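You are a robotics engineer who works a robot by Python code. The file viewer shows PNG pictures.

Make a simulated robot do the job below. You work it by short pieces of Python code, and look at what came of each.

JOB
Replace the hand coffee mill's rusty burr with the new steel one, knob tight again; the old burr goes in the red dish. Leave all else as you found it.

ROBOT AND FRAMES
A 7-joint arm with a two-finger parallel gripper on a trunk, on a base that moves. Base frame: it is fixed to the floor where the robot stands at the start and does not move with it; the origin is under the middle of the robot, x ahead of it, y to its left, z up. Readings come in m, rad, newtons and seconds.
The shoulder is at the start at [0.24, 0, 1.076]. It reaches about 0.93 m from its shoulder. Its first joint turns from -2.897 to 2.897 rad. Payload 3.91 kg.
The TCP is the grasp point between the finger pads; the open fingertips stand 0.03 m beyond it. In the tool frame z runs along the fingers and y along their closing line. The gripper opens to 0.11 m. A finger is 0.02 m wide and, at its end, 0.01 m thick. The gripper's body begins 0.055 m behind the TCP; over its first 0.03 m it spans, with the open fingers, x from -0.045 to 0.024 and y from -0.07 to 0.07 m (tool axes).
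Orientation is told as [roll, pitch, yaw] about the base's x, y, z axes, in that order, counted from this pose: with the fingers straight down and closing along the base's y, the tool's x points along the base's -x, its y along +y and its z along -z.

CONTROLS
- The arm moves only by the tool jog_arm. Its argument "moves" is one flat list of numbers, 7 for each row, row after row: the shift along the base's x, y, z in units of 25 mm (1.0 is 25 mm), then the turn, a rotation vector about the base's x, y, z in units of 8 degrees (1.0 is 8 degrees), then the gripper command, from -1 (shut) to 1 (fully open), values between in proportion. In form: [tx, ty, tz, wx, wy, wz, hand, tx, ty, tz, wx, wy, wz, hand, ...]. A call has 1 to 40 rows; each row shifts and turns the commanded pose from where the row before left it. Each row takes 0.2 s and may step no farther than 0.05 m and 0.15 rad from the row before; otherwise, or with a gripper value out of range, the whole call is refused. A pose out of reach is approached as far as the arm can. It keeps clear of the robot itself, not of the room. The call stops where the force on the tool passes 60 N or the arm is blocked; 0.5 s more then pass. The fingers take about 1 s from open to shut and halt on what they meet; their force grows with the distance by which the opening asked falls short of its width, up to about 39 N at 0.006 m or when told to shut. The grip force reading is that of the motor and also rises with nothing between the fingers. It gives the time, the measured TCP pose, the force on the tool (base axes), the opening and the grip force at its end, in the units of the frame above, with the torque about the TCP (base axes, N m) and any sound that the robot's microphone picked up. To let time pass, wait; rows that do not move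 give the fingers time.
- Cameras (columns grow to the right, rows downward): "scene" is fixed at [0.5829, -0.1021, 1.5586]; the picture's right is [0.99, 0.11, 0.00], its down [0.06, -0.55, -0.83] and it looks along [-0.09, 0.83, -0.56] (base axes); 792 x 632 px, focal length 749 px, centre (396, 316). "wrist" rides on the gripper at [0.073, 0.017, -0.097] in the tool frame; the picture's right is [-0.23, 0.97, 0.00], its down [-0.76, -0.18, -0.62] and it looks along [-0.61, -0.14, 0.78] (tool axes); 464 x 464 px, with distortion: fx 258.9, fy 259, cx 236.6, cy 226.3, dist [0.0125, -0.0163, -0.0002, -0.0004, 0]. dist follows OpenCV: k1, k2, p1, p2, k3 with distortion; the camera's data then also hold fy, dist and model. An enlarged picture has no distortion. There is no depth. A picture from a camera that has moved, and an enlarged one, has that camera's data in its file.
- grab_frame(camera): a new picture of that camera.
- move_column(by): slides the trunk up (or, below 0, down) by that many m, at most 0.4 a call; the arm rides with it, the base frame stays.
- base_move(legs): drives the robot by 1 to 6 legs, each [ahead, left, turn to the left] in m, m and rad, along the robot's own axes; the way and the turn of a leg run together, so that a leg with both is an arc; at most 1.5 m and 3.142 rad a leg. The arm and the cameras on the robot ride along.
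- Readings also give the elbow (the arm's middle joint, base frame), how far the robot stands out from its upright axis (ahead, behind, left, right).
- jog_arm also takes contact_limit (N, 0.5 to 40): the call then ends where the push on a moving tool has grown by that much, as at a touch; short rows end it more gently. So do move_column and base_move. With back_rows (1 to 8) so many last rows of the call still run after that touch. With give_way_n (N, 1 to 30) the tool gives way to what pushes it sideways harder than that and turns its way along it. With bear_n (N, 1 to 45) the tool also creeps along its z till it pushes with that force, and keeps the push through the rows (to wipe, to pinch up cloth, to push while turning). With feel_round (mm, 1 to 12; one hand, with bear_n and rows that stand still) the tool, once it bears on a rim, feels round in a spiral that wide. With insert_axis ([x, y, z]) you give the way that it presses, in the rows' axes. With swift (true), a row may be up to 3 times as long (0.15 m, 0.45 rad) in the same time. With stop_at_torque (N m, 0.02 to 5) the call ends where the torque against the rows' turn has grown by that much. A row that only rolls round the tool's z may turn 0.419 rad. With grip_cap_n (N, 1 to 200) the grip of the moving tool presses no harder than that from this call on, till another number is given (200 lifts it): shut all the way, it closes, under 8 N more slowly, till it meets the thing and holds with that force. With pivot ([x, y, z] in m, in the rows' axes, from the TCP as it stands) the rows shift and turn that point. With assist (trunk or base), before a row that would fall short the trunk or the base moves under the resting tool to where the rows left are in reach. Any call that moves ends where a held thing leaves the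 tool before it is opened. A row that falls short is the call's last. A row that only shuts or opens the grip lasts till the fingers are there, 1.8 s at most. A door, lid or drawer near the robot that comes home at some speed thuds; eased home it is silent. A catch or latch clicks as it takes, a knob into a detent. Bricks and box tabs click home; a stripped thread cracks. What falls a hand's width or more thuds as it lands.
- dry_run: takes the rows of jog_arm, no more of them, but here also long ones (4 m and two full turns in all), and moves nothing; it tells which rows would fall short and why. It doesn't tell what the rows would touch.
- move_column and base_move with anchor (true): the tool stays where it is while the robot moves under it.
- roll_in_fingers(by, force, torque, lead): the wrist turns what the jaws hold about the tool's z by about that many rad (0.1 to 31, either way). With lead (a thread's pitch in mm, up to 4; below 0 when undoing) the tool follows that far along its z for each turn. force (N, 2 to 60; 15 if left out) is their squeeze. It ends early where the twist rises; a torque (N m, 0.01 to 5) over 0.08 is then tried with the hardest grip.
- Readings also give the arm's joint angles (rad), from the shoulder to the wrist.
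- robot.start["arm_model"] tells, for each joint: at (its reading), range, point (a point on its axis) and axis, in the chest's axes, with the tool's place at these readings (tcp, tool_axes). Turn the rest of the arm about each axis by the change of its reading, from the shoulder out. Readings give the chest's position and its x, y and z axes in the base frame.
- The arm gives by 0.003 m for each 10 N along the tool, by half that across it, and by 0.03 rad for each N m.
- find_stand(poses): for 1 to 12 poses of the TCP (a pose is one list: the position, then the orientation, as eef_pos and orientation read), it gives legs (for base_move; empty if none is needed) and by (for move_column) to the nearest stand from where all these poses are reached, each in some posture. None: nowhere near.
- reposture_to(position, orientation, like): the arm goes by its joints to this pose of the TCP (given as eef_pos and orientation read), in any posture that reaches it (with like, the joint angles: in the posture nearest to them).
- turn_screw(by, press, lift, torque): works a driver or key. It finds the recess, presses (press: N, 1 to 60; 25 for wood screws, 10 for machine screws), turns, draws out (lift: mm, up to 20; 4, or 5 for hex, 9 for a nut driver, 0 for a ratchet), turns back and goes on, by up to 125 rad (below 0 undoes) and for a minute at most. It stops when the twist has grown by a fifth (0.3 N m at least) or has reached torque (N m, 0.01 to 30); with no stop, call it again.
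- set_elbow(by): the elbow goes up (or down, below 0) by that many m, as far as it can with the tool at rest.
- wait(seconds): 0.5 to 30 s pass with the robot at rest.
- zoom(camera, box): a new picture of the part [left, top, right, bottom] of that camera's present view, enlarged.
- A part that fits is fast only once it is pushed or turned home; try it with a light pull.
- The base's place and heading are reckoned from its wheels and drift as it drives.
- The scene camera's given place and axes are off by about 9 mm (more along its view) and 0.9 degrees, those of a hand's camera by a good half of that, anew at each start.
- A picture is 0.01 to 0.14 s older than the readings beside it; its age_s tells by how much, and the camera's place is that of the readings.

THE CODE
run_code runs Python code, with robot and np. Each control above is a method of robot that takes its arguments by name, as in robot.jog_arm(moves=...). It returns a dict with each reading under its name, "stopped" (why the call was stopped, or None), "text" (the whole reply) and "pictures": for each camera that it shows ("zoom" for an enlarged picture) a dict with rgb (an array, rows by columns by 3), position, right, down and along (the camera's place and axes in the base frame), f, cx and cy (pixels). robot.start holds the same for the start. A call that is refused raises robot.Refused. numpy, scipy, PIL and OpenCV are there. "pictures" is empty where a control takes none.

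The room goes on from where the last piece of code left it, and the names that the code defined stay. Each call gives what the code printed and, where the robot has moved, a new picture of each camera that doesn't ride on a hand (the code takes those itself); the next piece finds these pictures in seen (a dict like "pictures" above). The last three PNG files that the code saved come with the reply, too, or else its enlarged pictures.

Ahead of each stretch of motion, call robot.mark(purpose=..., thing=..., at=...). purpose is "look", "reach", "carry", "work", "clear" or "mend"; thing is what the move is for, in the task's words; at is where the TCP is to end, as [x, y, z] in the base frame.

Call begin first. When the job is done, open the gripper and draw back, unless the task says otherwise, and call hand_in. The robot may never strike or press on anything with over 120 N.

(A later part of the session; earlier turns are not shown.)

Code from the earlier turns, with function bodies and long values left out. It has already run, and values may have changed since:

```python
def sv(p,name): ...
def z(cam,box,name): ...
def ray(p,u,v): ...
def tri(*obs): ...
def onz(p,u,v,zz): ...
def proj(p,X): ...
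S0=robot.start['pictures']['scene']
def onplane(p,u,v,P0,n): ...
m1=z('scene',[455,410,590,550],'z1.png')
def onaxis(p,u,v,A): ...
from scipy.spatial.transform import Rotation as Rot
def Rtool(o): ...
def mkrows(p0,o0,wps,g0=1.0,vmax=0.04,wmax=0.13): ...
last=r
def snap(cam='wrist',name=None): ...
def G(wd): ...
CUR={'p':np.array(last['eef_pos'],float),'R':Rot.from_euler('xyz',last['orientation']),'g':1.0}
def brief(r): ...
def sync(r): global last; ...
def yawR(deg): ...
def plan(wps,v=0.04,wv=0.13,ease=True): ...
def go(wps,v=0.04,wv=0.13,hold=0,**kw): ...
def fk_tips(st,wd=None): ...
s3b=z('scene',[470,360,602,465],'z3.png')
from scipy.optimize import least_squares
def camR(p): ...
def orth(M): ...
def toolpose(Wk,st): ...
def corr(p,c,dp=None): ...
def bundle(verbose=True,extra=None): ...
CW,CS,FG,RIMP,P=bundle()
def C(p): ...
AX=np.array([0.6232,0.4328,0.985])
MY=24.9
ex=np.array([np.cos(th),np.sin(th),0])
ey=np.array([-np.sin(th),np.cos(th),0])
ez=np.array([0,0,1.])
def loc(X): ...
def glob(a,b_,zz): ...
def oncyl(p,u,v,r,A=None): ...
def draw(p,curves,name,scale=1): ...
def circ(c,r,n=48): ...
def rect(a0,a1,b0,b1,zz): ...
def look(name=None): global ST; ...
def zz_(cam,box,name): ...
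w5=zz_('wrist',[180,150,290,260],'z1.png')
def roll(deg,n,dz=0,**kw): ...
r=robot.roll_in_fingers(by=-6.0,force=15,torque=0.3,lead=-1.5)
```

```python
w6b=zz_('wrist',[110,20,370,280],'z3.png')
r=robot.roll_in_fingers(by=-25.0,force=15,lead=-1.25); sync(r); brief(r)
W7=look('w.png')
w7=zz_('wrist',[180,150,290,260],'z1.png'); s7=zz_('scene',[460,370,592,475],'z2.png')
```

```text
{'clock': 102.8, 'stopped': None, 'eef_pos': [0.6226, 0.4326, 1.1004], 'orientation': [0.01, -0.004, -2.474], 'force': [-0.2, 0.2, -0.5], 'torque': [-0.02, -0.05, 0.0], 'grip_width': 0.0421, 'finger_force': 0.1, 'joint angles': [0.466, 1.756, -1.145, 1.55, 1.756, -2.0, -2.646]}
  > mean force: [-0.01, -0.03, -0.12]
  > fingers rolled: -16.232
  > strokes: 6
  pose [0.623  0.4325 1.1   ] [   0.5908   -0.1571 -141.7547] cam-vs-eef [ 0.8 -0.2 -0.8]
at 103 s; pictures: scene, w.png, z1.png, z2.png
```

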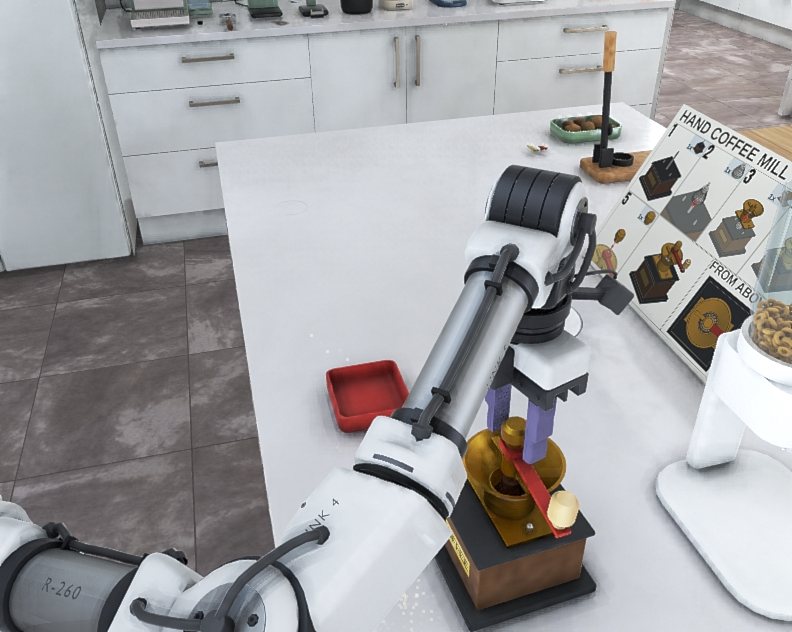

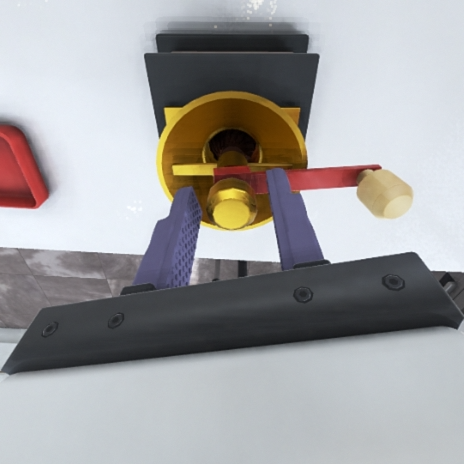

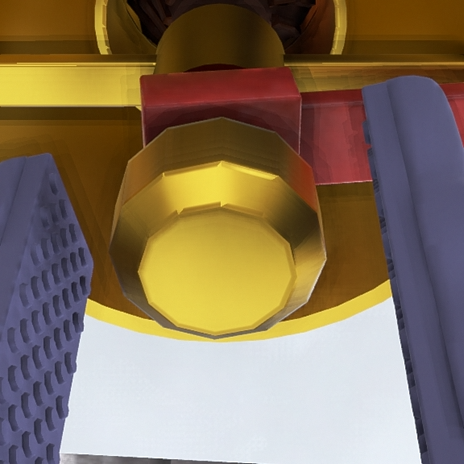

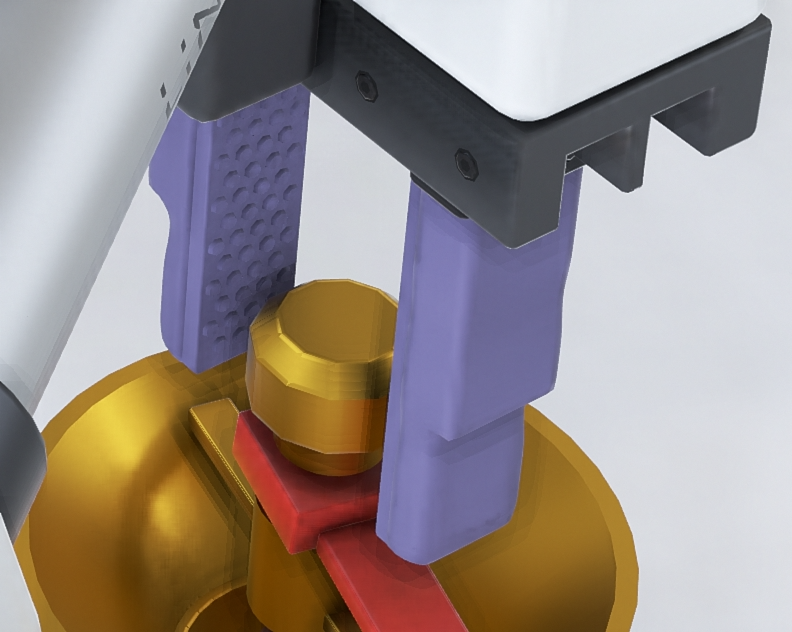

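```python
print(last['text'])
print(onaxis(C(s7),340,321,AX), onaxis(C(s3b),281,393,AX))
print(tri((C(s7),340,321),(C(w7),217,271)))
```

```text
clock: 102.8
eef_pos: [0.6226, 0.4326, 1.1004]
orientation: [0.01, -0.004, -2.474]
force: [-0.2, 0.2, -0.5]
mean force: [-0.01, -0.03, -0.12]
torque: [-0.02, -0.05, 0.0]
grip_width: 0.0421
finger_force: 0.1
joint angles: [0.466, 1.756, -1.145, 1.55, 1.756, -2.0, -2.646]
elbow: [0.4619, 0.1495, 1.1511]
trunk travel left (down, up): [-0.586, 0.097]
robot x, y, heading: [-0.107, 0.2813, -0.001]
stands out: [0.823, 0.34, 0.34, 0.34]
chest position: [0.0342, 0.2774, 1.0713]
chest axes: [[1.0, 0.002, 0.0], [-0.002, 1.0, 0.0], [0.0, 0.0, 1.0]]
fingers rolled: -16.232
strokes: 6
(array([0.6231, 0.4328, 1.0913]), np.float64(0.00015779507692618503)) (array([0.6234, 0.4328, 1.0889]), np.float64(0.00015815007256592343))
(array([0.623 , 0.4325, 1.0916]), [0.0, 0.0])
at 103 s; pictures: none, as the robot has not moved
```

```python
r=robot.roll_in_fingers(by=-25.0,force=15,lead=-0.8); sync(r); brief(r)
W8=look('w.png')
w8=zz_('wrist',[180,150,290,260],'z1.png'); s8=zz_('scene',[460,370,592,475],'z2.png')
```

```text
{'clock': 132.8, 'stopped': 'it has come off its thread and is still held', 'eef_pos': [0.6236, 0.4333, 1.1062], 'orientation': [0.01, 0.004, -2.469], 'force': [0.3, 0.2, -0.4], 'torque': [-0.03, 0.01, -0.05], 'grip_width': 0.027, 'finger_force': 12.5, 'joint angles': [0.49, 1.831, -1.199, 1.538, 1.826, -1.939, -2.67]}
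  > fingers rolled: -6.283
  > strokes: 3
  > stopped: it has come off its thread and is still held
  pose [0.6237 0.432  1.1064] [   0.6136    0.1778 -141.5018] cam-vs-eef [ 0.3 -2.6  0.5]
at 133 s; pictures: scene, w.png, z1.png, z2.png
```

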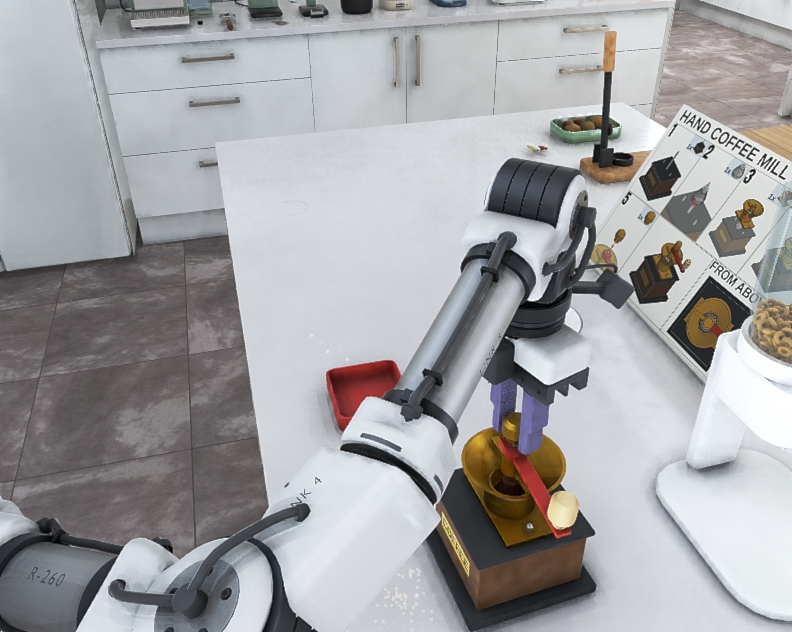

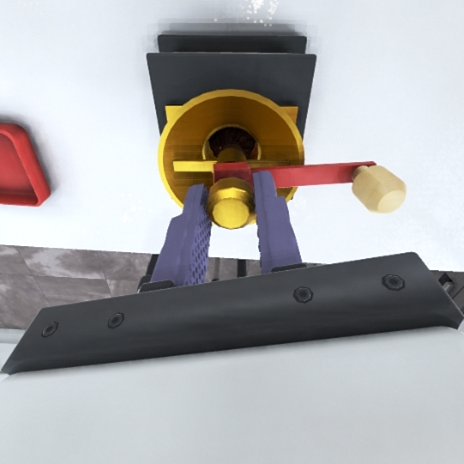

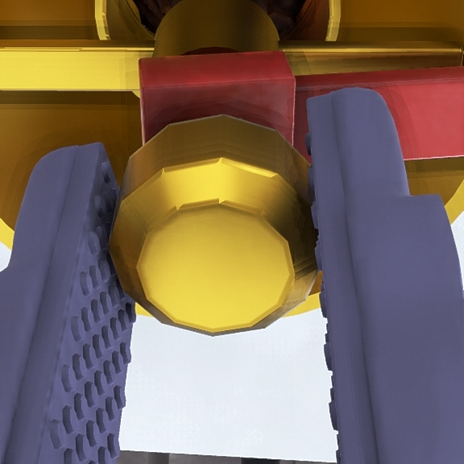

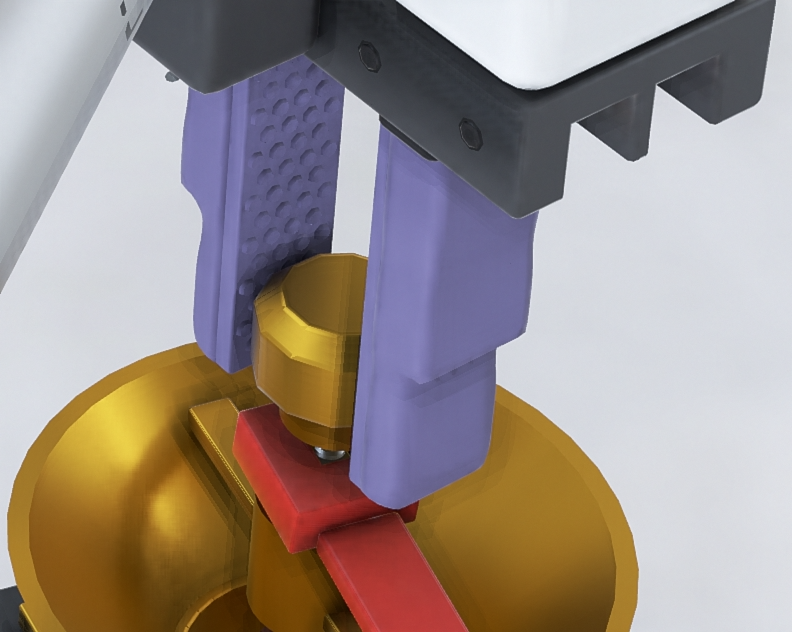

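```python
Xk,e=tri((C(s8),345,295),(C(w8),217,269)); t,Rt=W8['state']['T']
print(Xk,e,'knob top in tool',Rt.T@(Xk-t))
def yaw_now(): return np.degrees(CUR['R'].as_euler('xyz')[2])
def spline_rows(pts,yaws,g,n,tilt_end=None):
    """smooth path through pts (from the present pose); yaws: unwrapped deg incl. start"""
    from scipy.interpolate import PchipInterpolator
    Pn=np.array([CUR['p']]+[np.array(q,float) for q in pts]); Y=np.array(yaws,float)
    seg=np.maximum(np.linalg.norm(np.diff(Pn,axis=0),axis=1)/0.035,np.abs(np.radians(np.diff(Y)))/0.115)
    s=np.r_[0,np.cumsum(seg)]
    n=n or int(np.ceil(s[-1]*1.05))
    while True:
        u=np.linspace(0,s[-1],n+1); Q=PchipInterpolator(s,Pn)(u); Yq=PchipInterpolator(s,Y)(u)
        T0=(CUR['R']*yawR(Y[0]).inv()).as_rotvec(); T1=np.zeros(3) if tilt_end is None else np.array(tilt_end)
        Rs=[Rot.from_rotvec(T0+(T1-T0)*k/n)*yawR(Yq[k]) for k in range(n+1)]
        dP=np.diff(Q,axis=0); dR=np.array([(Rs[k+1]*Rs[k].inv()).as_rotvec() for k in range(n)])
        if np.linalg.norm(dP,axis=1).max()<0.049 and np.linalg.norm(dR,axis=1).max()<0.148: break
        n+=1
    gs=np.broadcast_to(g,(n,)) if np.ndim(g)==0 else np.interp(u[1:],s,g)
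    return [list(dP[k]/0.025)+list(dR[k]/np.radians(8))+[gs[k]] for k in range(n)]
def flat(rows): return [float(x) for row in rows for x in row]
def run(rows,hold=0,**kw):
    rows=rows+[[0,0,0,0,0,0,rows[-1][6]]]*hold
    r=robot.jog_arm(moves=flat(rows),**kw); CUR['g']=rows[-1][6]; sync(r); brief(r); return r
y0=yaw_now()%360
rows=spline_rows([(0.6234,0.4325,1.135),(0.62,0.40,1.16),(0.65,0.21,1.15)],[y0,y0-3,y0-45,0],-1,None)
print(len(rows)); print(robot.dry_run(moves=flat(rows))['text'])
```

```text
[0.6235 0.4319 1.0973] [0.0001, 0.0001] knob top in tool [-0.0003 -0.0002  0.0091]
36
every row is in reach
at 133 s; pictures: scene
```

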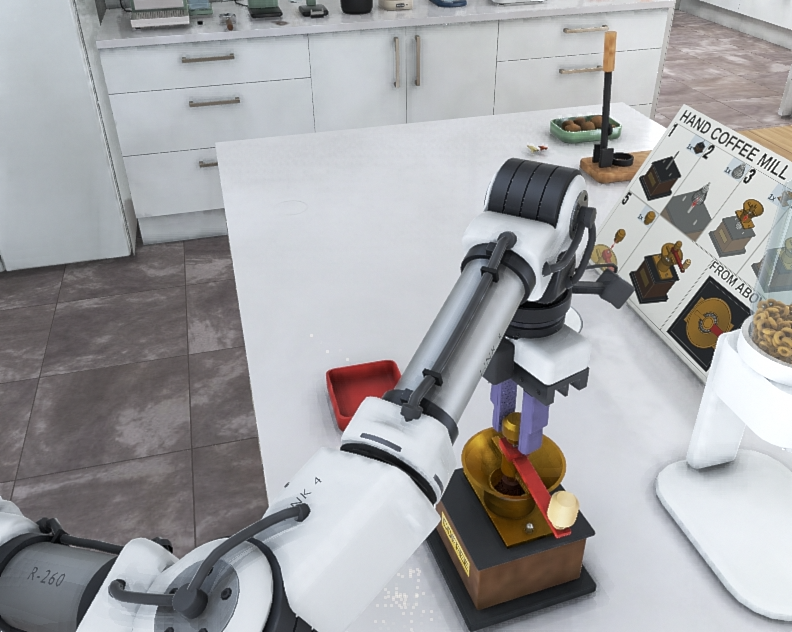

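```python
robot.mark(purpose='carry',thing='knob: set it aside on the counter',at=[0.65,0.21,0.935])
r=run(rows,hold=1,grip_cap_n=25)
W9=look('w.png')
s9=zz_('scene',[460,400,592,550],'z2.png')
```

```text
{'clock': 140.6, 'stopped': None, 'eef_pos': [0.6489, 0.2117, 1.1488], 'orientation': [0.0, 0.002, 0.001], 'force': [0.6, -0.4, -0.6], 'torque': [-0.01, -0.01, -0.01], 'grip_width': 0.0269, 'finger_force': 22.7, 'joint angles': [0.942, 2.077, -1.37, 1.414, 2.056, -1.824, 0.586]}
  > joints allow a turn about the tool's z of: [2.443, -3.665]
  pose [0.6496 0.2113 1.1502] [-0.024   0.1157  0.0627] cam-vs-eef [ 1.3 -0.9  2.8]
at 141 s; pictures: scene, w.png, z2.png
```

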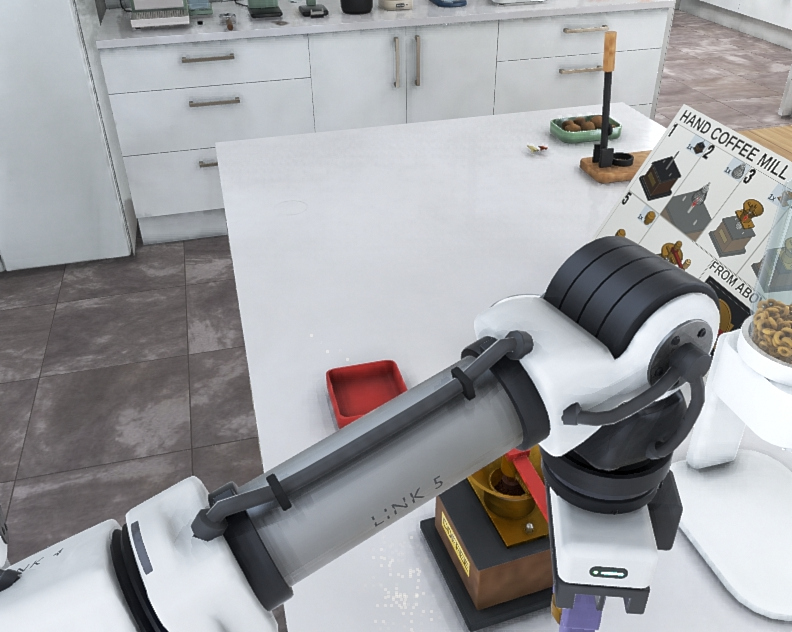

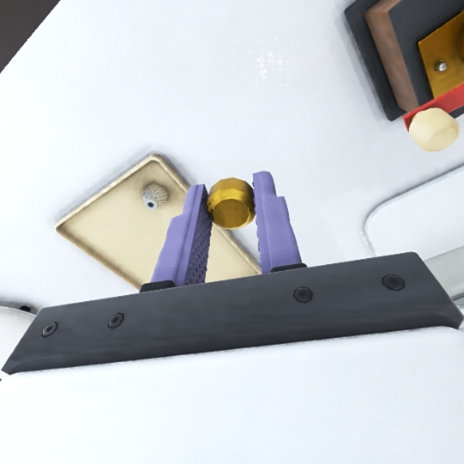

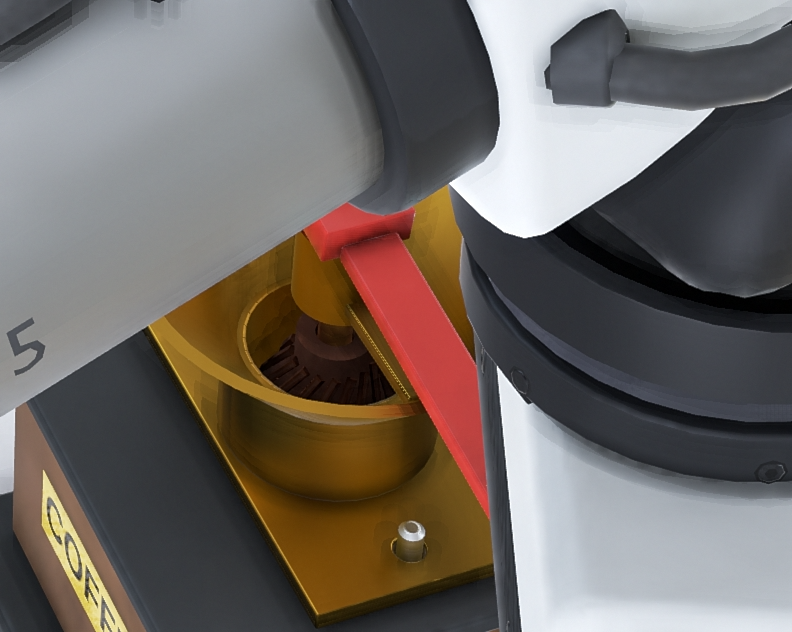

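```python
w9a=zz_('wrist',[115,155,193,233],'z1.png'); w9b=zz_('wrist',[330,0,464,160],'z2.png'); w9c=zz_('wrist',[180,150,290,260],'z3.png')
for n,q,h in [('burr top',(151,204),0.94),('tray c1',(153,153),0.91),('tray c2',(55,229),0.91),('edge',(0,72),0.9),('edge',(50,0),0.9)]:
    print(n,onz(C(W9),*q,h))
print(robot.find_stand(poses=[[0.76,0.06,0.96,0,0,0],[0.76,0.06,1.05,0,0,0]])['text'])
print(robot.dry_run(moves=flat(plan([((0.76,0.06,1.02),yawR(0),-1),((0.76,0.06,0.95),yawR(0),-1)])[0]))['text'])
```

```text
burr top [0.7455 0.0641 0.94  ]
tray c1 [0.6849 0.0865 0.91  ]
tray c2 [ 0.7727 -0.133   0.91  ]
edge [ 0.5527 -0.0538  0.9   ]
edge [0.5094 0.0471 0.9   ]
legs: [[0.15, 0.0, 0.0]]
by: 0.0
every row is in reach
at 141 s; pictures: scene, z1.png, z2.png, z3.png
```

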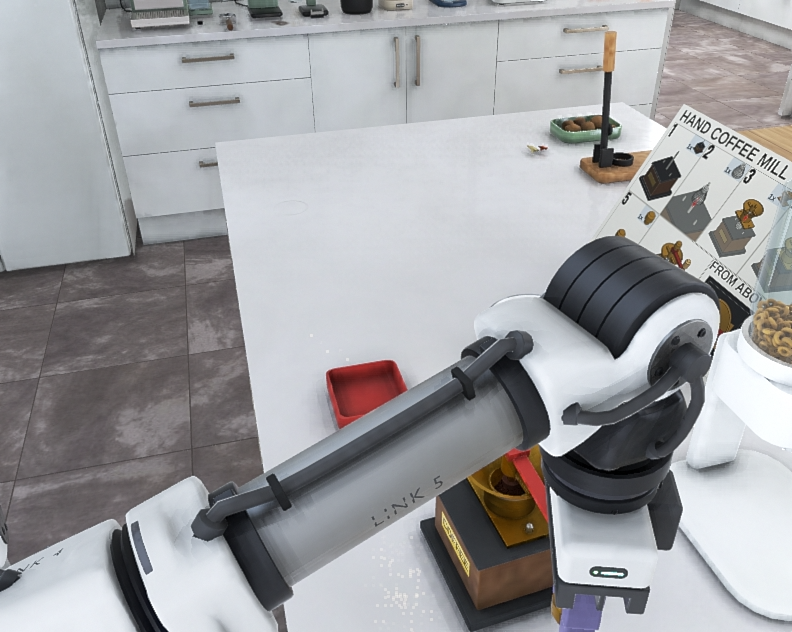

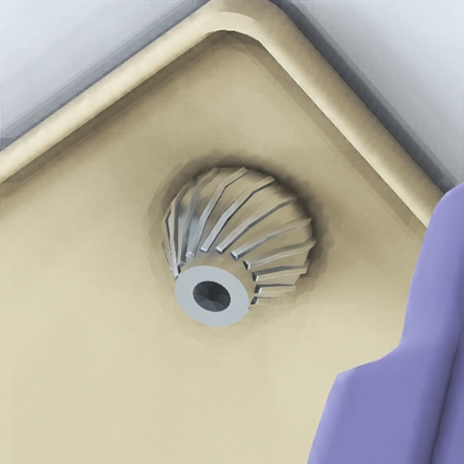

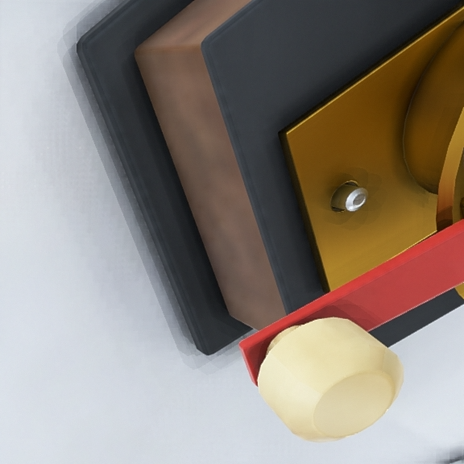

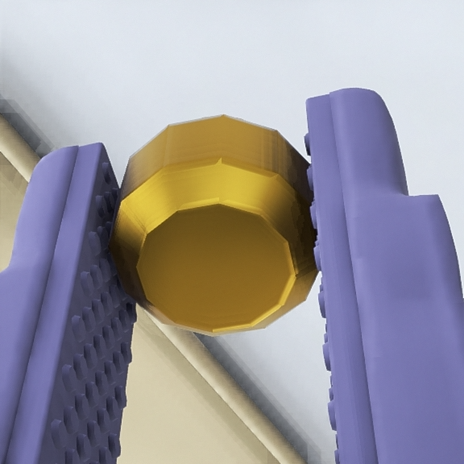

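```python
r=go([((0.65,0.21,0.975),yawR(0),-1,0.045),((0.65,0.21,0.946),yawR(0),-1,0.015)])
W10=look()
w10a=zz_('wrist',[0,130,140,270],'z1.png')
r=go([((0.65,0.21,0.925),yawR(0),-1,0.002)],contact_limit=2.5)
W11=look('w.png')
```

```text
{'clock': 142.2, 'stopped': None, 'eef_pos': [0.649, 0.2107, 0.9444], 'orientation': [0.0, 0.002, 0.003], 'force': [0.2, -0.7, -0.8], 'torque': [-0.03, 0.01, 0.01], 'grip_width': 0.0269, 'finger_force': 22.6, 'joint angles': [1.0, 1.812, -1.595, 1.716, 1.806, -1.513, 0.705]}
  > joints allow a turn about the tool's z of: [2.443, -3.665]
  err mm [-1.   0.7 -1.6] deg [-0.0002  0.1146  0.1719]
  pose [0.6495 0.2106 0.9446] [0.0133 0.1129 0.1754] cam-vs-eef [ 1.  -0.1  0.4]
{'clock': 144.4, 'stopped': "stopped in row 9: the force on the tool changed by as much as was asked; the commanded pose now lies on the row's line, as far along as the tool got", 'eef_pos': [0.649, 0.2082, 0.9323], 'orientation': [0.0, 0.002, 0.001], 'force': [-0.3, -0.3, 0.7], 'torque': [-0.01, 0.02, 0.02], 'grip_width': 0.0269, 'finger_force': 22.3, 'joint angles': [0.998, 1.791, -1.611, 1.719, 1.784, -1.501, 0.709]}
  > joints allow a turn about the tool's z of: [2.443, -3.665]
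  > stopped in row 9: the force on the tool changed by as much as was asked; the commanded pose now lies on the row's line, as far along as the tool got
  err mm [-1.  -1.8  7.3] deg [-0.0001  0.1146  0.0573]
  pose [0.649  0.209  0.9324] [0.0032 0.0739 0.1127] cam-vs-eef [0.1 1.6 0.2]
at 144 s; pictures: scene, z1.png, w.png
```

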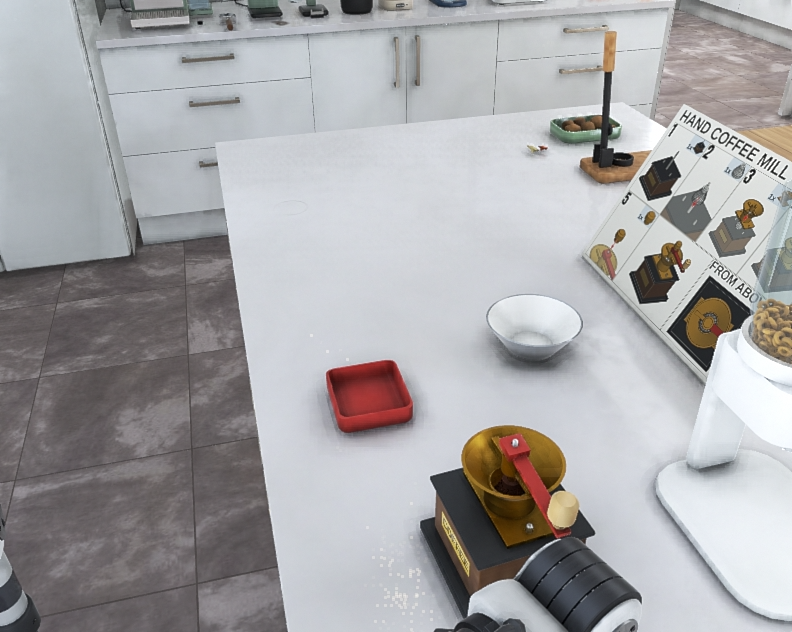

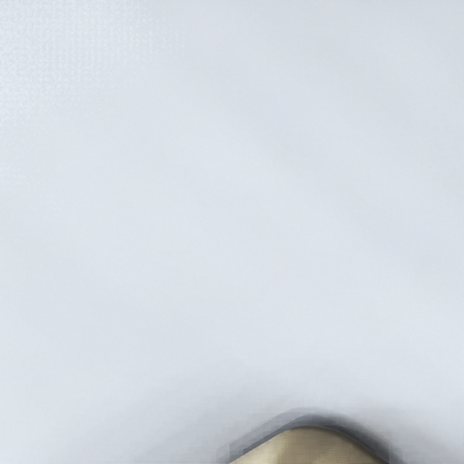

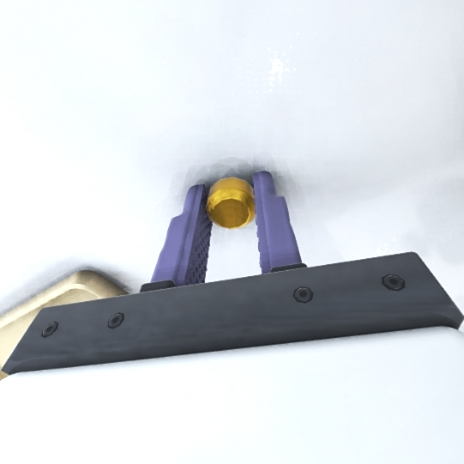

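```python
KNOB_SET=np.array([0.6493,0.2095,0.9326])
w11=zz_('wrist',[180,150,290,260],'z3.png')
s11=zz_('scene',[460,415,592,545],'z1.png')
s11b=zz_('scene',[470,410,560,482],'z2.png')
```

```text
at 144 s; pictures: z3.png, z1.png, z2.png
```

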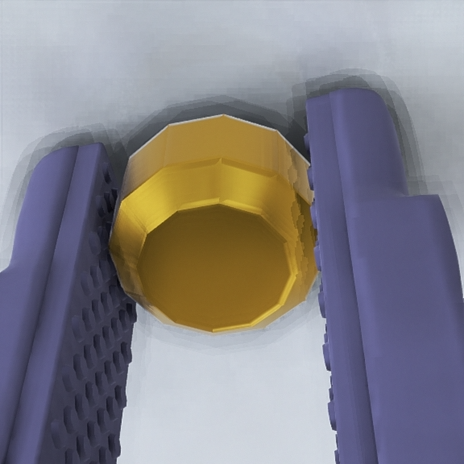

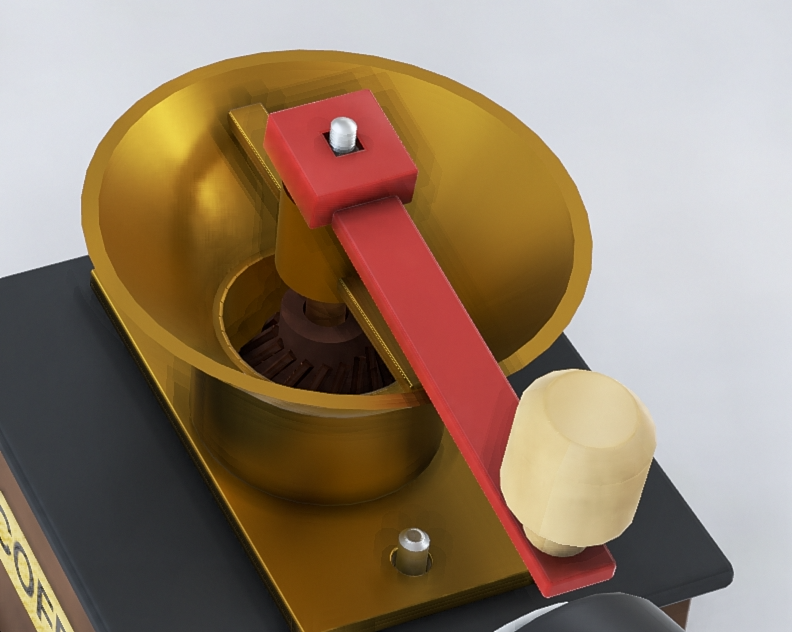

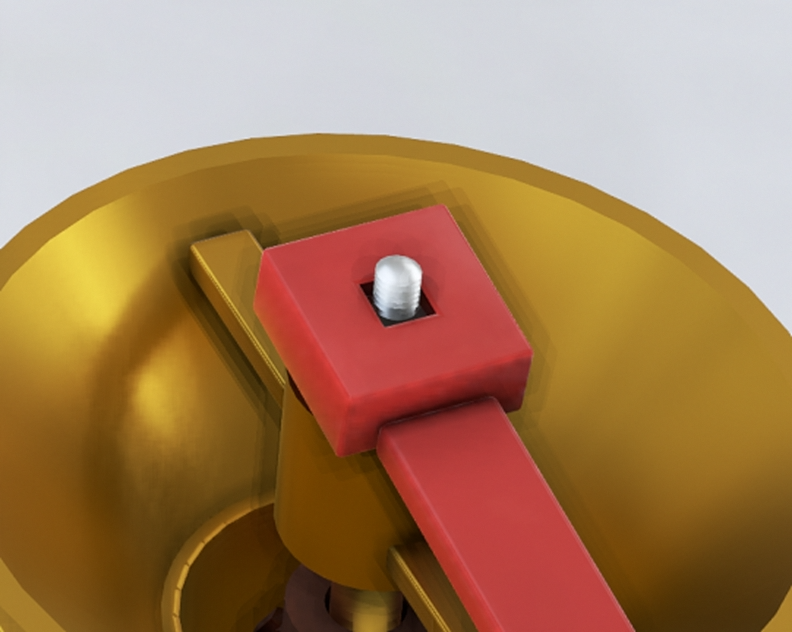

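```python
RM=np.column_stack([ex,ey,ez])
def fitpose(obs,R0,t0,prior=(0.3,0.02),show=True):
    """obs: (corrected pic, local point, u, v)"""
    def res(x):
        R=Rot.from_rotvec(x[:3]).as_matrix()@R0; t=t0+x[3:]
        return np.r_[np.concatenate([(proj(p,t+R@np.array(q))-[u,v])/2 for p,q,u,v in obs]),x[:3]/np.array(prior[0]),x[3:]/np.array(prior[1])]
    s=least_squares(res,np.zeros(6),x_scale=0.001)
    R=Rot.from_rotvec(s.x[:3]).as_matrix()@R0; t=t0+s.x[3:]
    if show: print('res',(s.fun[:-6]*2).reshape(-1,2).round(1).tolist(),'sd',np.sqrt(np.diag(np.linalg.inv(s.jac.T@s.jac))))
    return R,t
print('arm end',[loc(onz(C(m1),*q,1.0585)) for q in [(563,531),(627,510)]])
print('stud top',onaxis(C(s11b),398,268,AX),'pin',loc(onz(C(s11),411,560,0.9914)),tri((C(s11),414,536),(C(w9b),357,201)))
h=0.011
obs=[(C(s11b),(-h,h,0.01),263,249),(C(s11b),(h,h,0.01),444,205),(C(s11b),(h,-h,0.01),533,352),(C(s11b),(-h,-h,0.01),347,400),(C(s11b),(-h,-h,0.0),337,457),
     (C(s11),(0,-0.088,0.0407),590,409),(C(w9b),(0,-0.088,0.0407),352,402)]
Rc,tc=fitpose(obs,RM,glob(0,0,1.055))
print(loc(tc),np.degrees(Rot.from_matrix(RM.T@Rc).as_rotvec()))
print('hole',[Rc.T@(onplane(C(s11b),*q,tc+Rc@[0,0,0.01],Rc[:,2])-tc) for q in [(360,283),(384,327),(438,314)]])
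```

```text
arm end [array([-0.0066, -0.0978,  1.0585]), array([ 0.0071, -0.0975,  1.0585])]
stud top (array([0.6233, 0.4328, 1.0698]), np.float64(0.00011004349222970688)) pin [-0.0003 -0.0422  0.9914] (array([0.6409, 0.3958, 0.9967]), [0.0, 0.0])
res [[-1.3, -2.2], [0.8, -3.0], [1.5, 1.8], [1.0, 0.8], [-1.8, 3.3], [-0.6, 0.7], [2.4, 1.0]] sd [0.0056 0.0092 0.0043 0.0001 0.0009 0.0009]
[0.0005 0.0018 1.0547] [ 7.7255  0.8309 -0.3969]
hole [array([-0.0029,  0.0033,  0.01  ]), array([-0.003, -0.003,  0.01 ]), array([ 0.0034, -0.003 ,  0.01  ])]
at 144 s; pictures: none, as the robot has not moved
```

```python
robot.mark(purpose='clear',thing='knob',at=[0.6493,0.2095,0.975])
r=go([(CUR['p'],None,G(0.04))],hold=1)
YC=MY-90; tiltC=ex*np.radians(7.7); nC=Rot.from_rotvec(tiltC).apply(ez)
TC=glob(0.0003,0.0012,1.055)+nC*0.032
robot.mark(purpose='reach',thing='crank',at=[float(x) for x in TC])
p=CUR['p']
rows=spline_rows([(p[0],p[1],0.975),(0.635,0.25,1.10),(0.622,0.36,1.14),TC+nC*0.03],[yaw_now(),0,-25,-55,YC],G(0.04),None,tilt_end=tiltC)
print(len(rows),robot.dry_run(moves=flat(rows))['text'])
r=run(rows,hold=1)
W12=look('w.png'); print(TC+nC*0.03)
w12=zz_('wrist',[170,110,300,240],'z1.png'); s12=zz_('scene',[460,370,592,475],'z2.png')
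```

```text
{'clock': 145.4, 'stopped': None, 'eef_pos': [0.649, 0.2082, 0.9323], 'orientation': [0.001, 0.001, -0.006], 'force': [-0.4, 0.2, 0.3], 'torque': [0.0, 0.01, -0.01], 'grip_width': 0.0398, 'finger_force': 0.1, 'joint angles': [0.998, 1.791, -1.611, 1.719, 1.784, -1.501, 0.717]}
  > mean force: [-0.21, -0.28, 0.02]
  > joints allow a turn about the tool's z of: [2.443, -3.665]
  err mm [-0.0459 -0.8126 -0.0779] deg [ 0.054  -0.0167 -0.4565]
13 every row is in reach
{'clock': 148.7, 'stopped': None, 'eef_pos': [0.6281, 0.4276, 1.1139], 'orientation': [-0.003, 0.128, -1.132], 'force': [0.6, 0.1, 0.6], 'torque': [0.0, 0.01, 0.01], 'grip_width': 0.0398, 'finger_force': 0.2, 'joint angles': [0.583, 1.977, -1.361, 1.506, 2.082, -1.721, 2.166]}
  > joints allow a turn about the tool's z of: [0.873, -5.236]
  pose [0.6286 0.4276 1.1146] [ -0.195    7.3238 -64.9127] cam-vs-eef [ 0.9 -0.   1.5]
[0.6265 0.4265 1.1164]
at 149 s; pictures: scene, w.png, z1.png, z2.png
```

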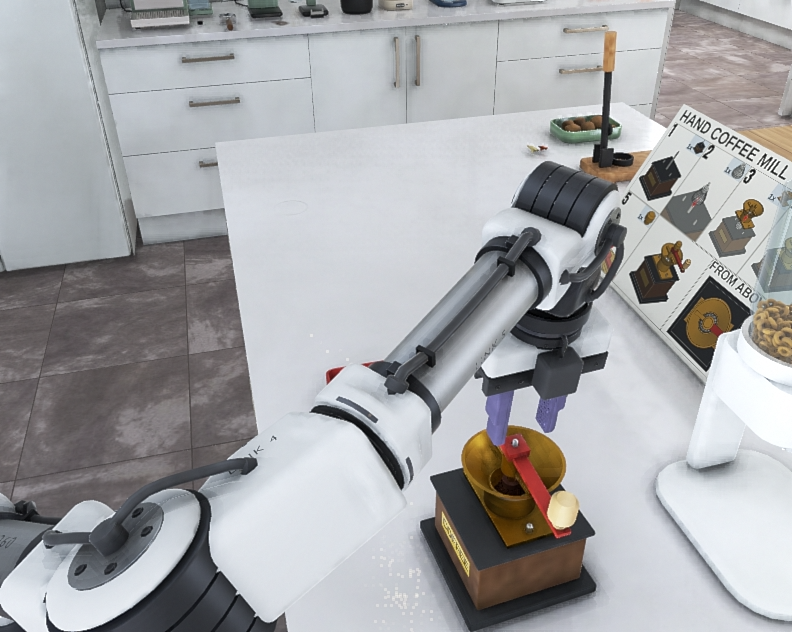

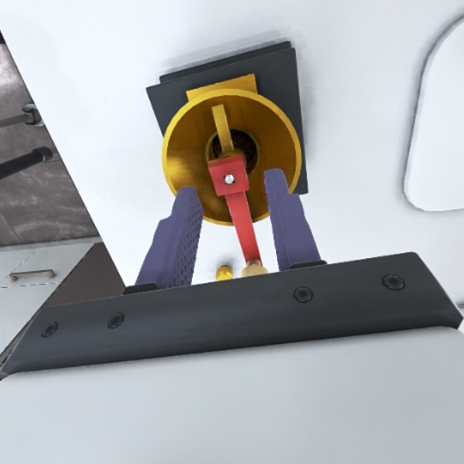

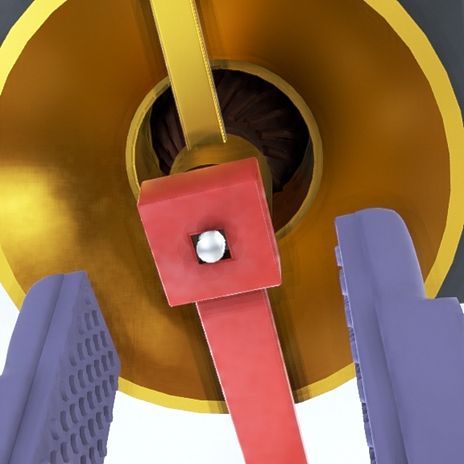

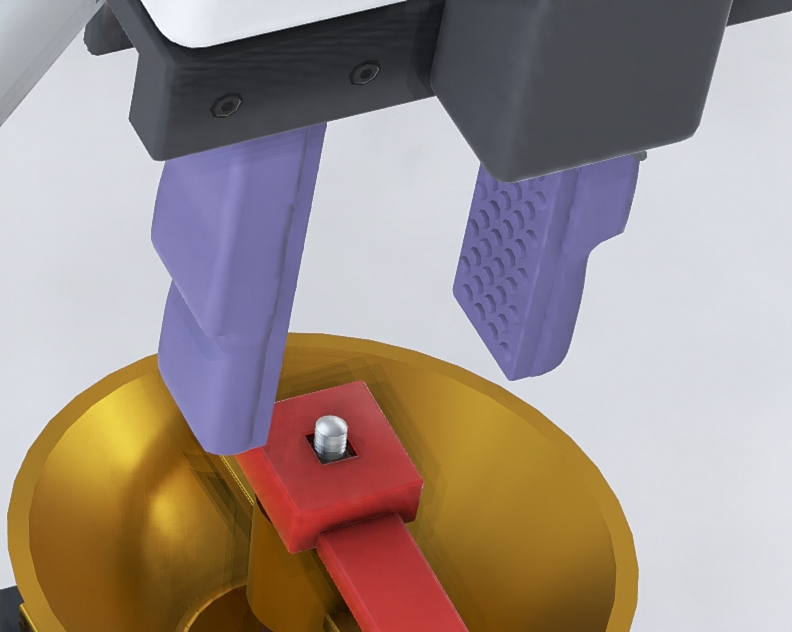

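```python
def toolfix(st,wobs=(),sobs=(),apply=True):
    """wobs: (wrist pic, world point, u, v); sobs: (scene pic, sx, sy, u, v) inner fingertip corners"""
    t0,R0=st.setdefault('T0',st['T']); st['T']=(t0,R0)
    def res(x):
        out=[]
        for p,X,u,v in wobs: out+=list((proj(corr(p,CW,x),X)-[u,v])/max(1,p['f']/700))
        for p,sx,sy,u,v in sobs:
            X=t0+x[3:]+Rot.from_rotvec(x[:3]).as_matrix()@R0@np.array([sx*FG[0],sy*(st['grip_width']/2+FG[1]),FG[2]])
            out+=list((proj(C(p),X)-[u,v])/2)
        return np.r_[out,x[:3]/0.0015,x[3:]/0.0008]
    s=least_squares(res,np.zeros(6),x_scale=0.001); x=s.x
    st['T']=(t0+x[3:],Rot.from_rotvec(x[:3]).as_matrix()@R0)
    print('  fix mm',(x[3:]*1000).round(2),'deg',np.degrees(x[:3]).round(2),'res',s.fun[:-6].round(1),'-> loc',loc(st['T'][0]))
    if apply: CUR['p']=st['T'][0].copy(); CUR['R']=Rot.from_matrix(st['T'][1]@np.diag([-1.,1,-1]))
STUD=glob(0,0,1.0698)
toolfix(ST,[(w12,STUD,211,245)],[(s12,1,1,452,292),(s12,-1,1,511,381)])
obs2=obs+[(C(w12),(-h,-h,0.01),169,306),(C(w12),(h,-h,0.01),282,284),(C(w12),(-h,h,0.01),137,206),(C(w12),(-h,h,0.0),141,182),(C(w12),(h,h,0.0),258,156)]
Rc,tc=fitpose(obs2,RM,glob(0,0,1.055))
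print(loc(tc),np.degrees(Rot.from_matrix(RM.T@Rc).as_rotvec()))
```

```text
fix mm [-0.21 -0.76 -0.28] deg [-0.01  0.01 -0.  ] res [-0.7 -0.1 -0.  -0.3 -0.8 -0. ] -> loc [ 0.0022 -0.0076  1.1143]
res [[-1.3, -2.2], [2.0, -3.0], [2.5, 1.7], [0.8, 0.8], [-1.5, 3.8], [-1.8, -0.4], [-0.2, 4.3], [-1.1, 1.5], [-0.8, 2.0], [-1.3, -2.8], [-0.8, -2.7], [-1.2, -1.0]] sd [0.0051 0.0083 0.0037 0.0001 0.0001 0.0002]
[-0.0005 -0.0001  1.0566] [ 7.3477  0.6146 -0.6559]
at 149 s; pictures: none, as the robot has not moved
```

```python
tiltC=ex*np.radians(7.4); nC=Rot.from_rotvec(tiltC).apply(ez)
TC=glob(-0.0002,0.0003,1.056)+nC*0.0318
RC=Rot.from_rotvec(tiltC)*yawR(YC-0.4)
r=go([(TC+nC*0.012,RC,G(0.03),0.015),(TC,RC,G(0.03),0.008)],hold=1)
r=go([(CUR['p'],None,-1)],hold=3,grip_cap_n=30)
W13=look()
w13=zz_('wrist',[170,110,300,240],'z1.png'); s13=zz_('scene',[460,400,592,545],'z2.png')
print(TC)
```

```text
{'clock': 149.8, 'stopped': None, 'eef_pos': [0.6248, 0.4297, 1.0892], 'orientation': [-0.002, 0.133, -1.146], 'force': [0.1, -0.8, 0.0], 'torque': [0.01, -0.01, 0.0], 'grip_width': 0.0302, 'finger_force': 0.0, 'joint angles': [0.599, 1.939, -1.379, 1.566, 2.054, -1.676, 2.203]}
  > joints allow a turn about the tool's z of: [0.873, -5.236]
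  err mm [0.1833 0.4271 1.6649] deg [ 0.1751  0.1477 -0.1494]
{'clock': 151.4, 'stopped': None, 'eef_pos': [0.6246, 0.4295, 1.0891], 'orientation': [-0.001, 0.133, -1.145], 'force': [-0.8, 0.1, -0.2], 'torque': [0.01, 0.02, 0.06], 'grip_width': 0.0212, 'finger_force': 26.9, 'joint angles': [0.599, 1.939, -1.379, 1.567, 2.054, -1.674, 2.201]}
  > mean force: [-0.21, -0.01, -0.17]
  > joints allow a turn about the tool's z of: [0.873, -5.236]
  err mm [-0.2 -0.2 -0.1] deg [ 0.0234 -0.0517  0.0497]
  pose [0.6247 0.4294 1.0882] [ -0.0491   7.6418 -65.5941] cam-vs-eef [ 0.3 -0.2 -1.8]
[0.6246 0.4293 1.0875]
at 151 s; pictures: scene, z1.png, z2.png
```

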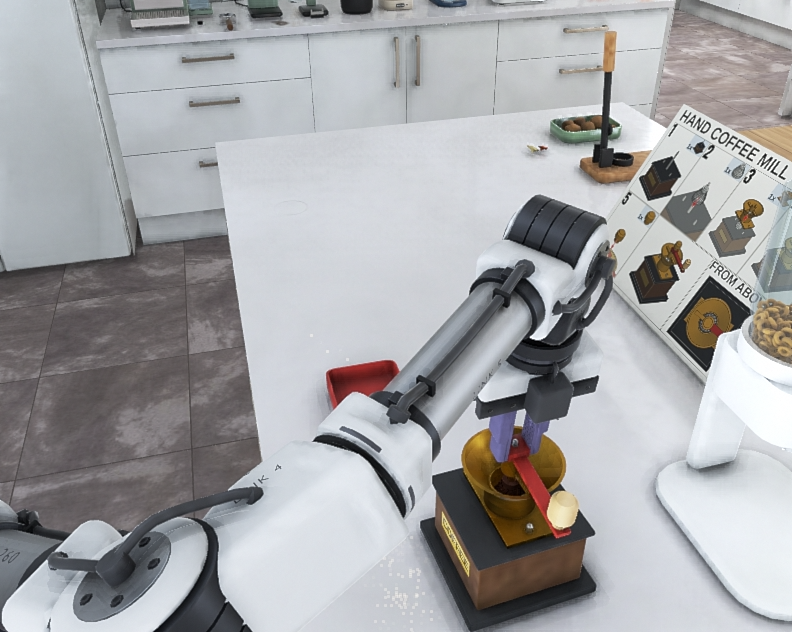

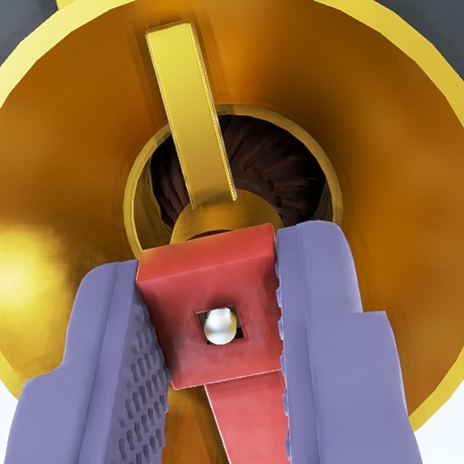

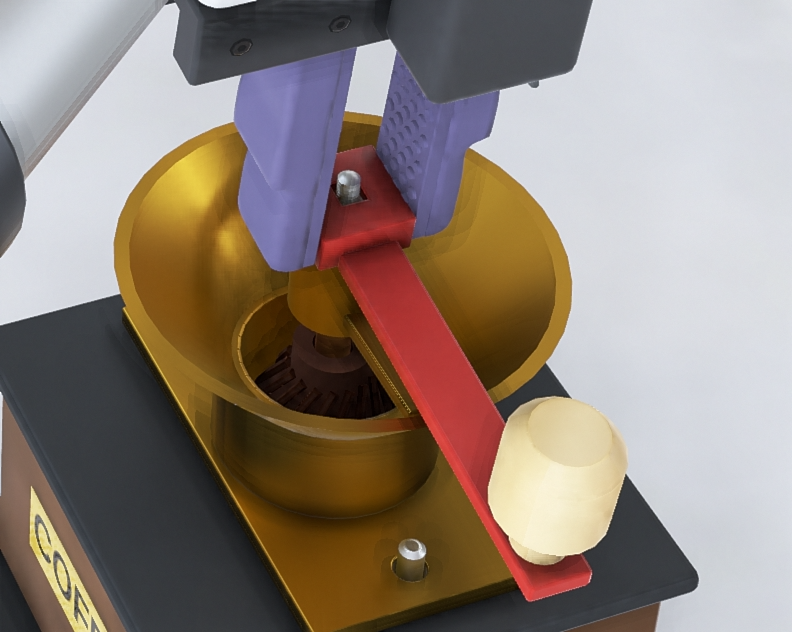

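```python
CRANK_SET=np.array([0.565,0.635,0.0])
robot.mark(purpose='carry',thing='crank: set it aside on the counter',at=[0.565,0.635,0.931])
r=go([(glob(0,0,1.091),yawR(YC-0.2),-1,0.0015),(glob(0,0,1.112),yawR(YC-0.2),-1,0.006)],wv=0.045,contact_limit=8)
W14=look()
w14=zz_('wrist',[170,110,300,240],'z1.png'); s14=zz_('scene',[460,390,592,535],'z2.png')
```

```text
{'clock': 153.5, 'stopped': None, 'eef_pos': [0.6222, 0.4336, 1.1141], 'orientation': [0.002, 0.003, -1.139], 'force': [0.9, 0.4, -1.1], 'torque': [0.02, 0.01, -0.01], 'grip_width': 0.0212, 'finger_force': 27.1, 'joint angles': [0.55, 2.018, -1.386, 1.539, 2.018, -1.747, 2.215]}
  > joints allow a turn about the tool's z of: [0.873, -5.236]
  err mm [-1.   0.8  2.1] deg [ 0.2041 -0.0322  0.0399]
  pose [0.623  0.434  1.1135] [  0.175    0.0966 -65.3284] cam-vs-eef [ 1.6  0.7 -1.2]
at 154 s; pictures: scene, z1.png, z2.png
```

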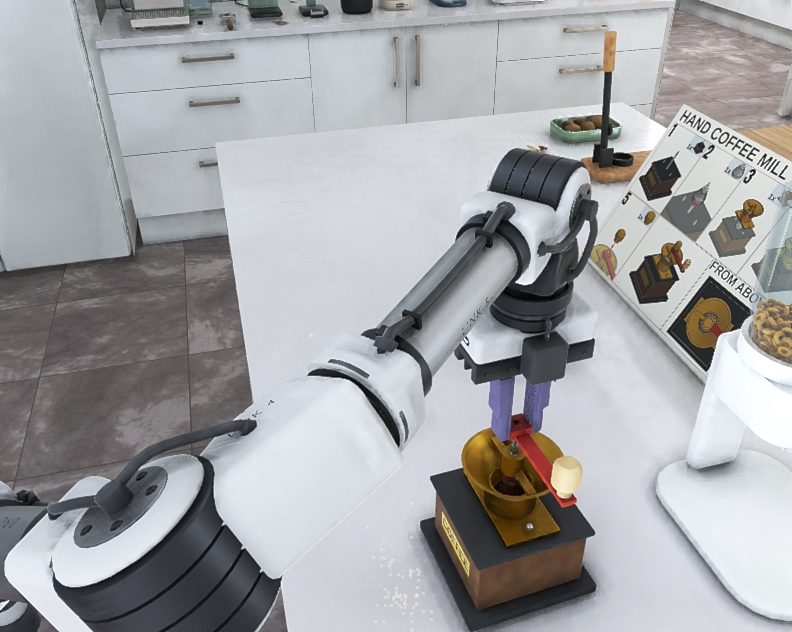

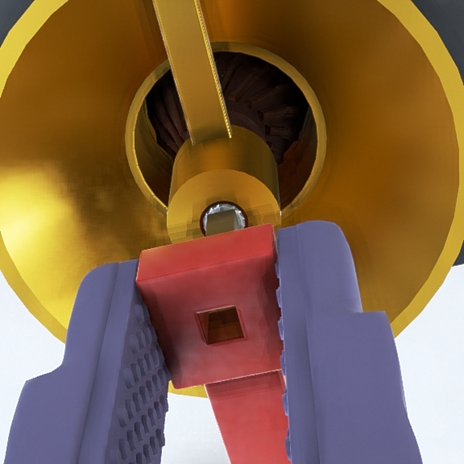

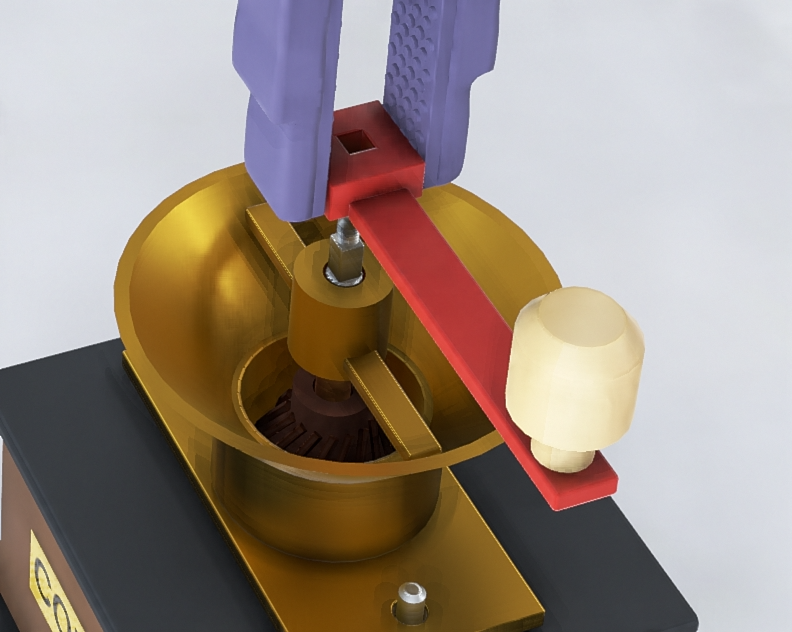

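```python
print('dish',[onz(C(S0),*q,0.925) for q in [(326,369),(397,359),(413,403),(340,419)]],'bowl',onz(C(S0),535,320,0.95))
CS_=glob(0.05,0.21,0.0)
robot.mark(purpose='carry',thing='crank: set it aside on the counter',at=[float(CS_[0]),float(CS_[1]),0.931])
rows=spline_rows([glob(0.01,0.04,1.122),glob(0.045,0.19,1.10),glob(0.05,0.21,1.01),glob(0.05,0.21,0.96)],[yaw_now()]+[YC]*4,-1,None)
rows+=[[0,0,-0.4,0,0,0,-1],[0,0,-0.3,0,0,0,-1]]
print(len(rows),robot.dry_run(moves=flat(rows))['text'])
r=run(rows)
_=look()
r=go([(glob(0.05,0.21,0.925),yawR(YC),-1,0.002)],contact_limit=2.5)
W15=look()
w15=zz_('wrist',[170,110,300,240],'z1.png'); s15=zz_('scene',[410,330,542,460],'z2.png')
```

```text
dish [array([0.3815, 0.7119, 0.925 ]), array([0.4774, 0.7426, 0.925 ]), array([0.5078, 0.6494, 0.925 ]), array([0.4179, 0.6108, 0.925 ])] bowl [0.6712 0.8187 0.95  ]
13 every row is in reach
{'clock': 156.6, 'stopped': None, 'eef_pos': [0.5807, 0.6434, 0.9421], 'orientation': [0.001, -0.001, -1.133], 'force': [0.4, 0.0, -0.5], 'torque': [0.03, 0.04, -0.02], 'grip_width': 0.0212, 'finger_force': 27.3, 'joint angles': [0.058, 1.792, -1.637, 1.475, 1.796, -1.527, 2.539]}
  > joints allow a turn about the tool's z of: [0.524, -5.411]
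  pose [0.5807 0.6427 0.9414] [  0.0218  -0.0204 -64.9553] cam-vs-eef [-0.1 -1.3 -1.4]
{'clock': 158.7, 'stopped': "stopped in row 8: the force on the tool changed by as much as was asked; the commanded pose now lies on the row's line, as far along as the tool got", 'eef_pos': [0.5793, 0.6446, 0.9307], 'orientation': [0.001, -0.001, -1.133], 'force': [0.9, -1.0, 0.2], 'torque': [0.03, 0.06, 0.01], 'grip_width': 0.0212, 'finger_force': 26.5, 'joint angles': [0.051, 1.778, -1.656, 1.477, 1.785, -1.506, 2.545]}
  > joints allow a turn about the tool's z of: [0.524, -5.585]
  > stopped in row 8: the force on the tool changed by as much as was asked; the commanded pose now lies on the row's line, as far along as the tool got
  err mm [-0.8347  0.269   5.7   ] deg [-0.0277 -0.0761  0.1839]
  pose [0.5795 0.6448 0.9309] [  0.0558  -0.0085 -64.9491] cam-vs-eef [0.3 0.4 0.3]
at 159 s; pictures: scene, z1.png, z2.png
```

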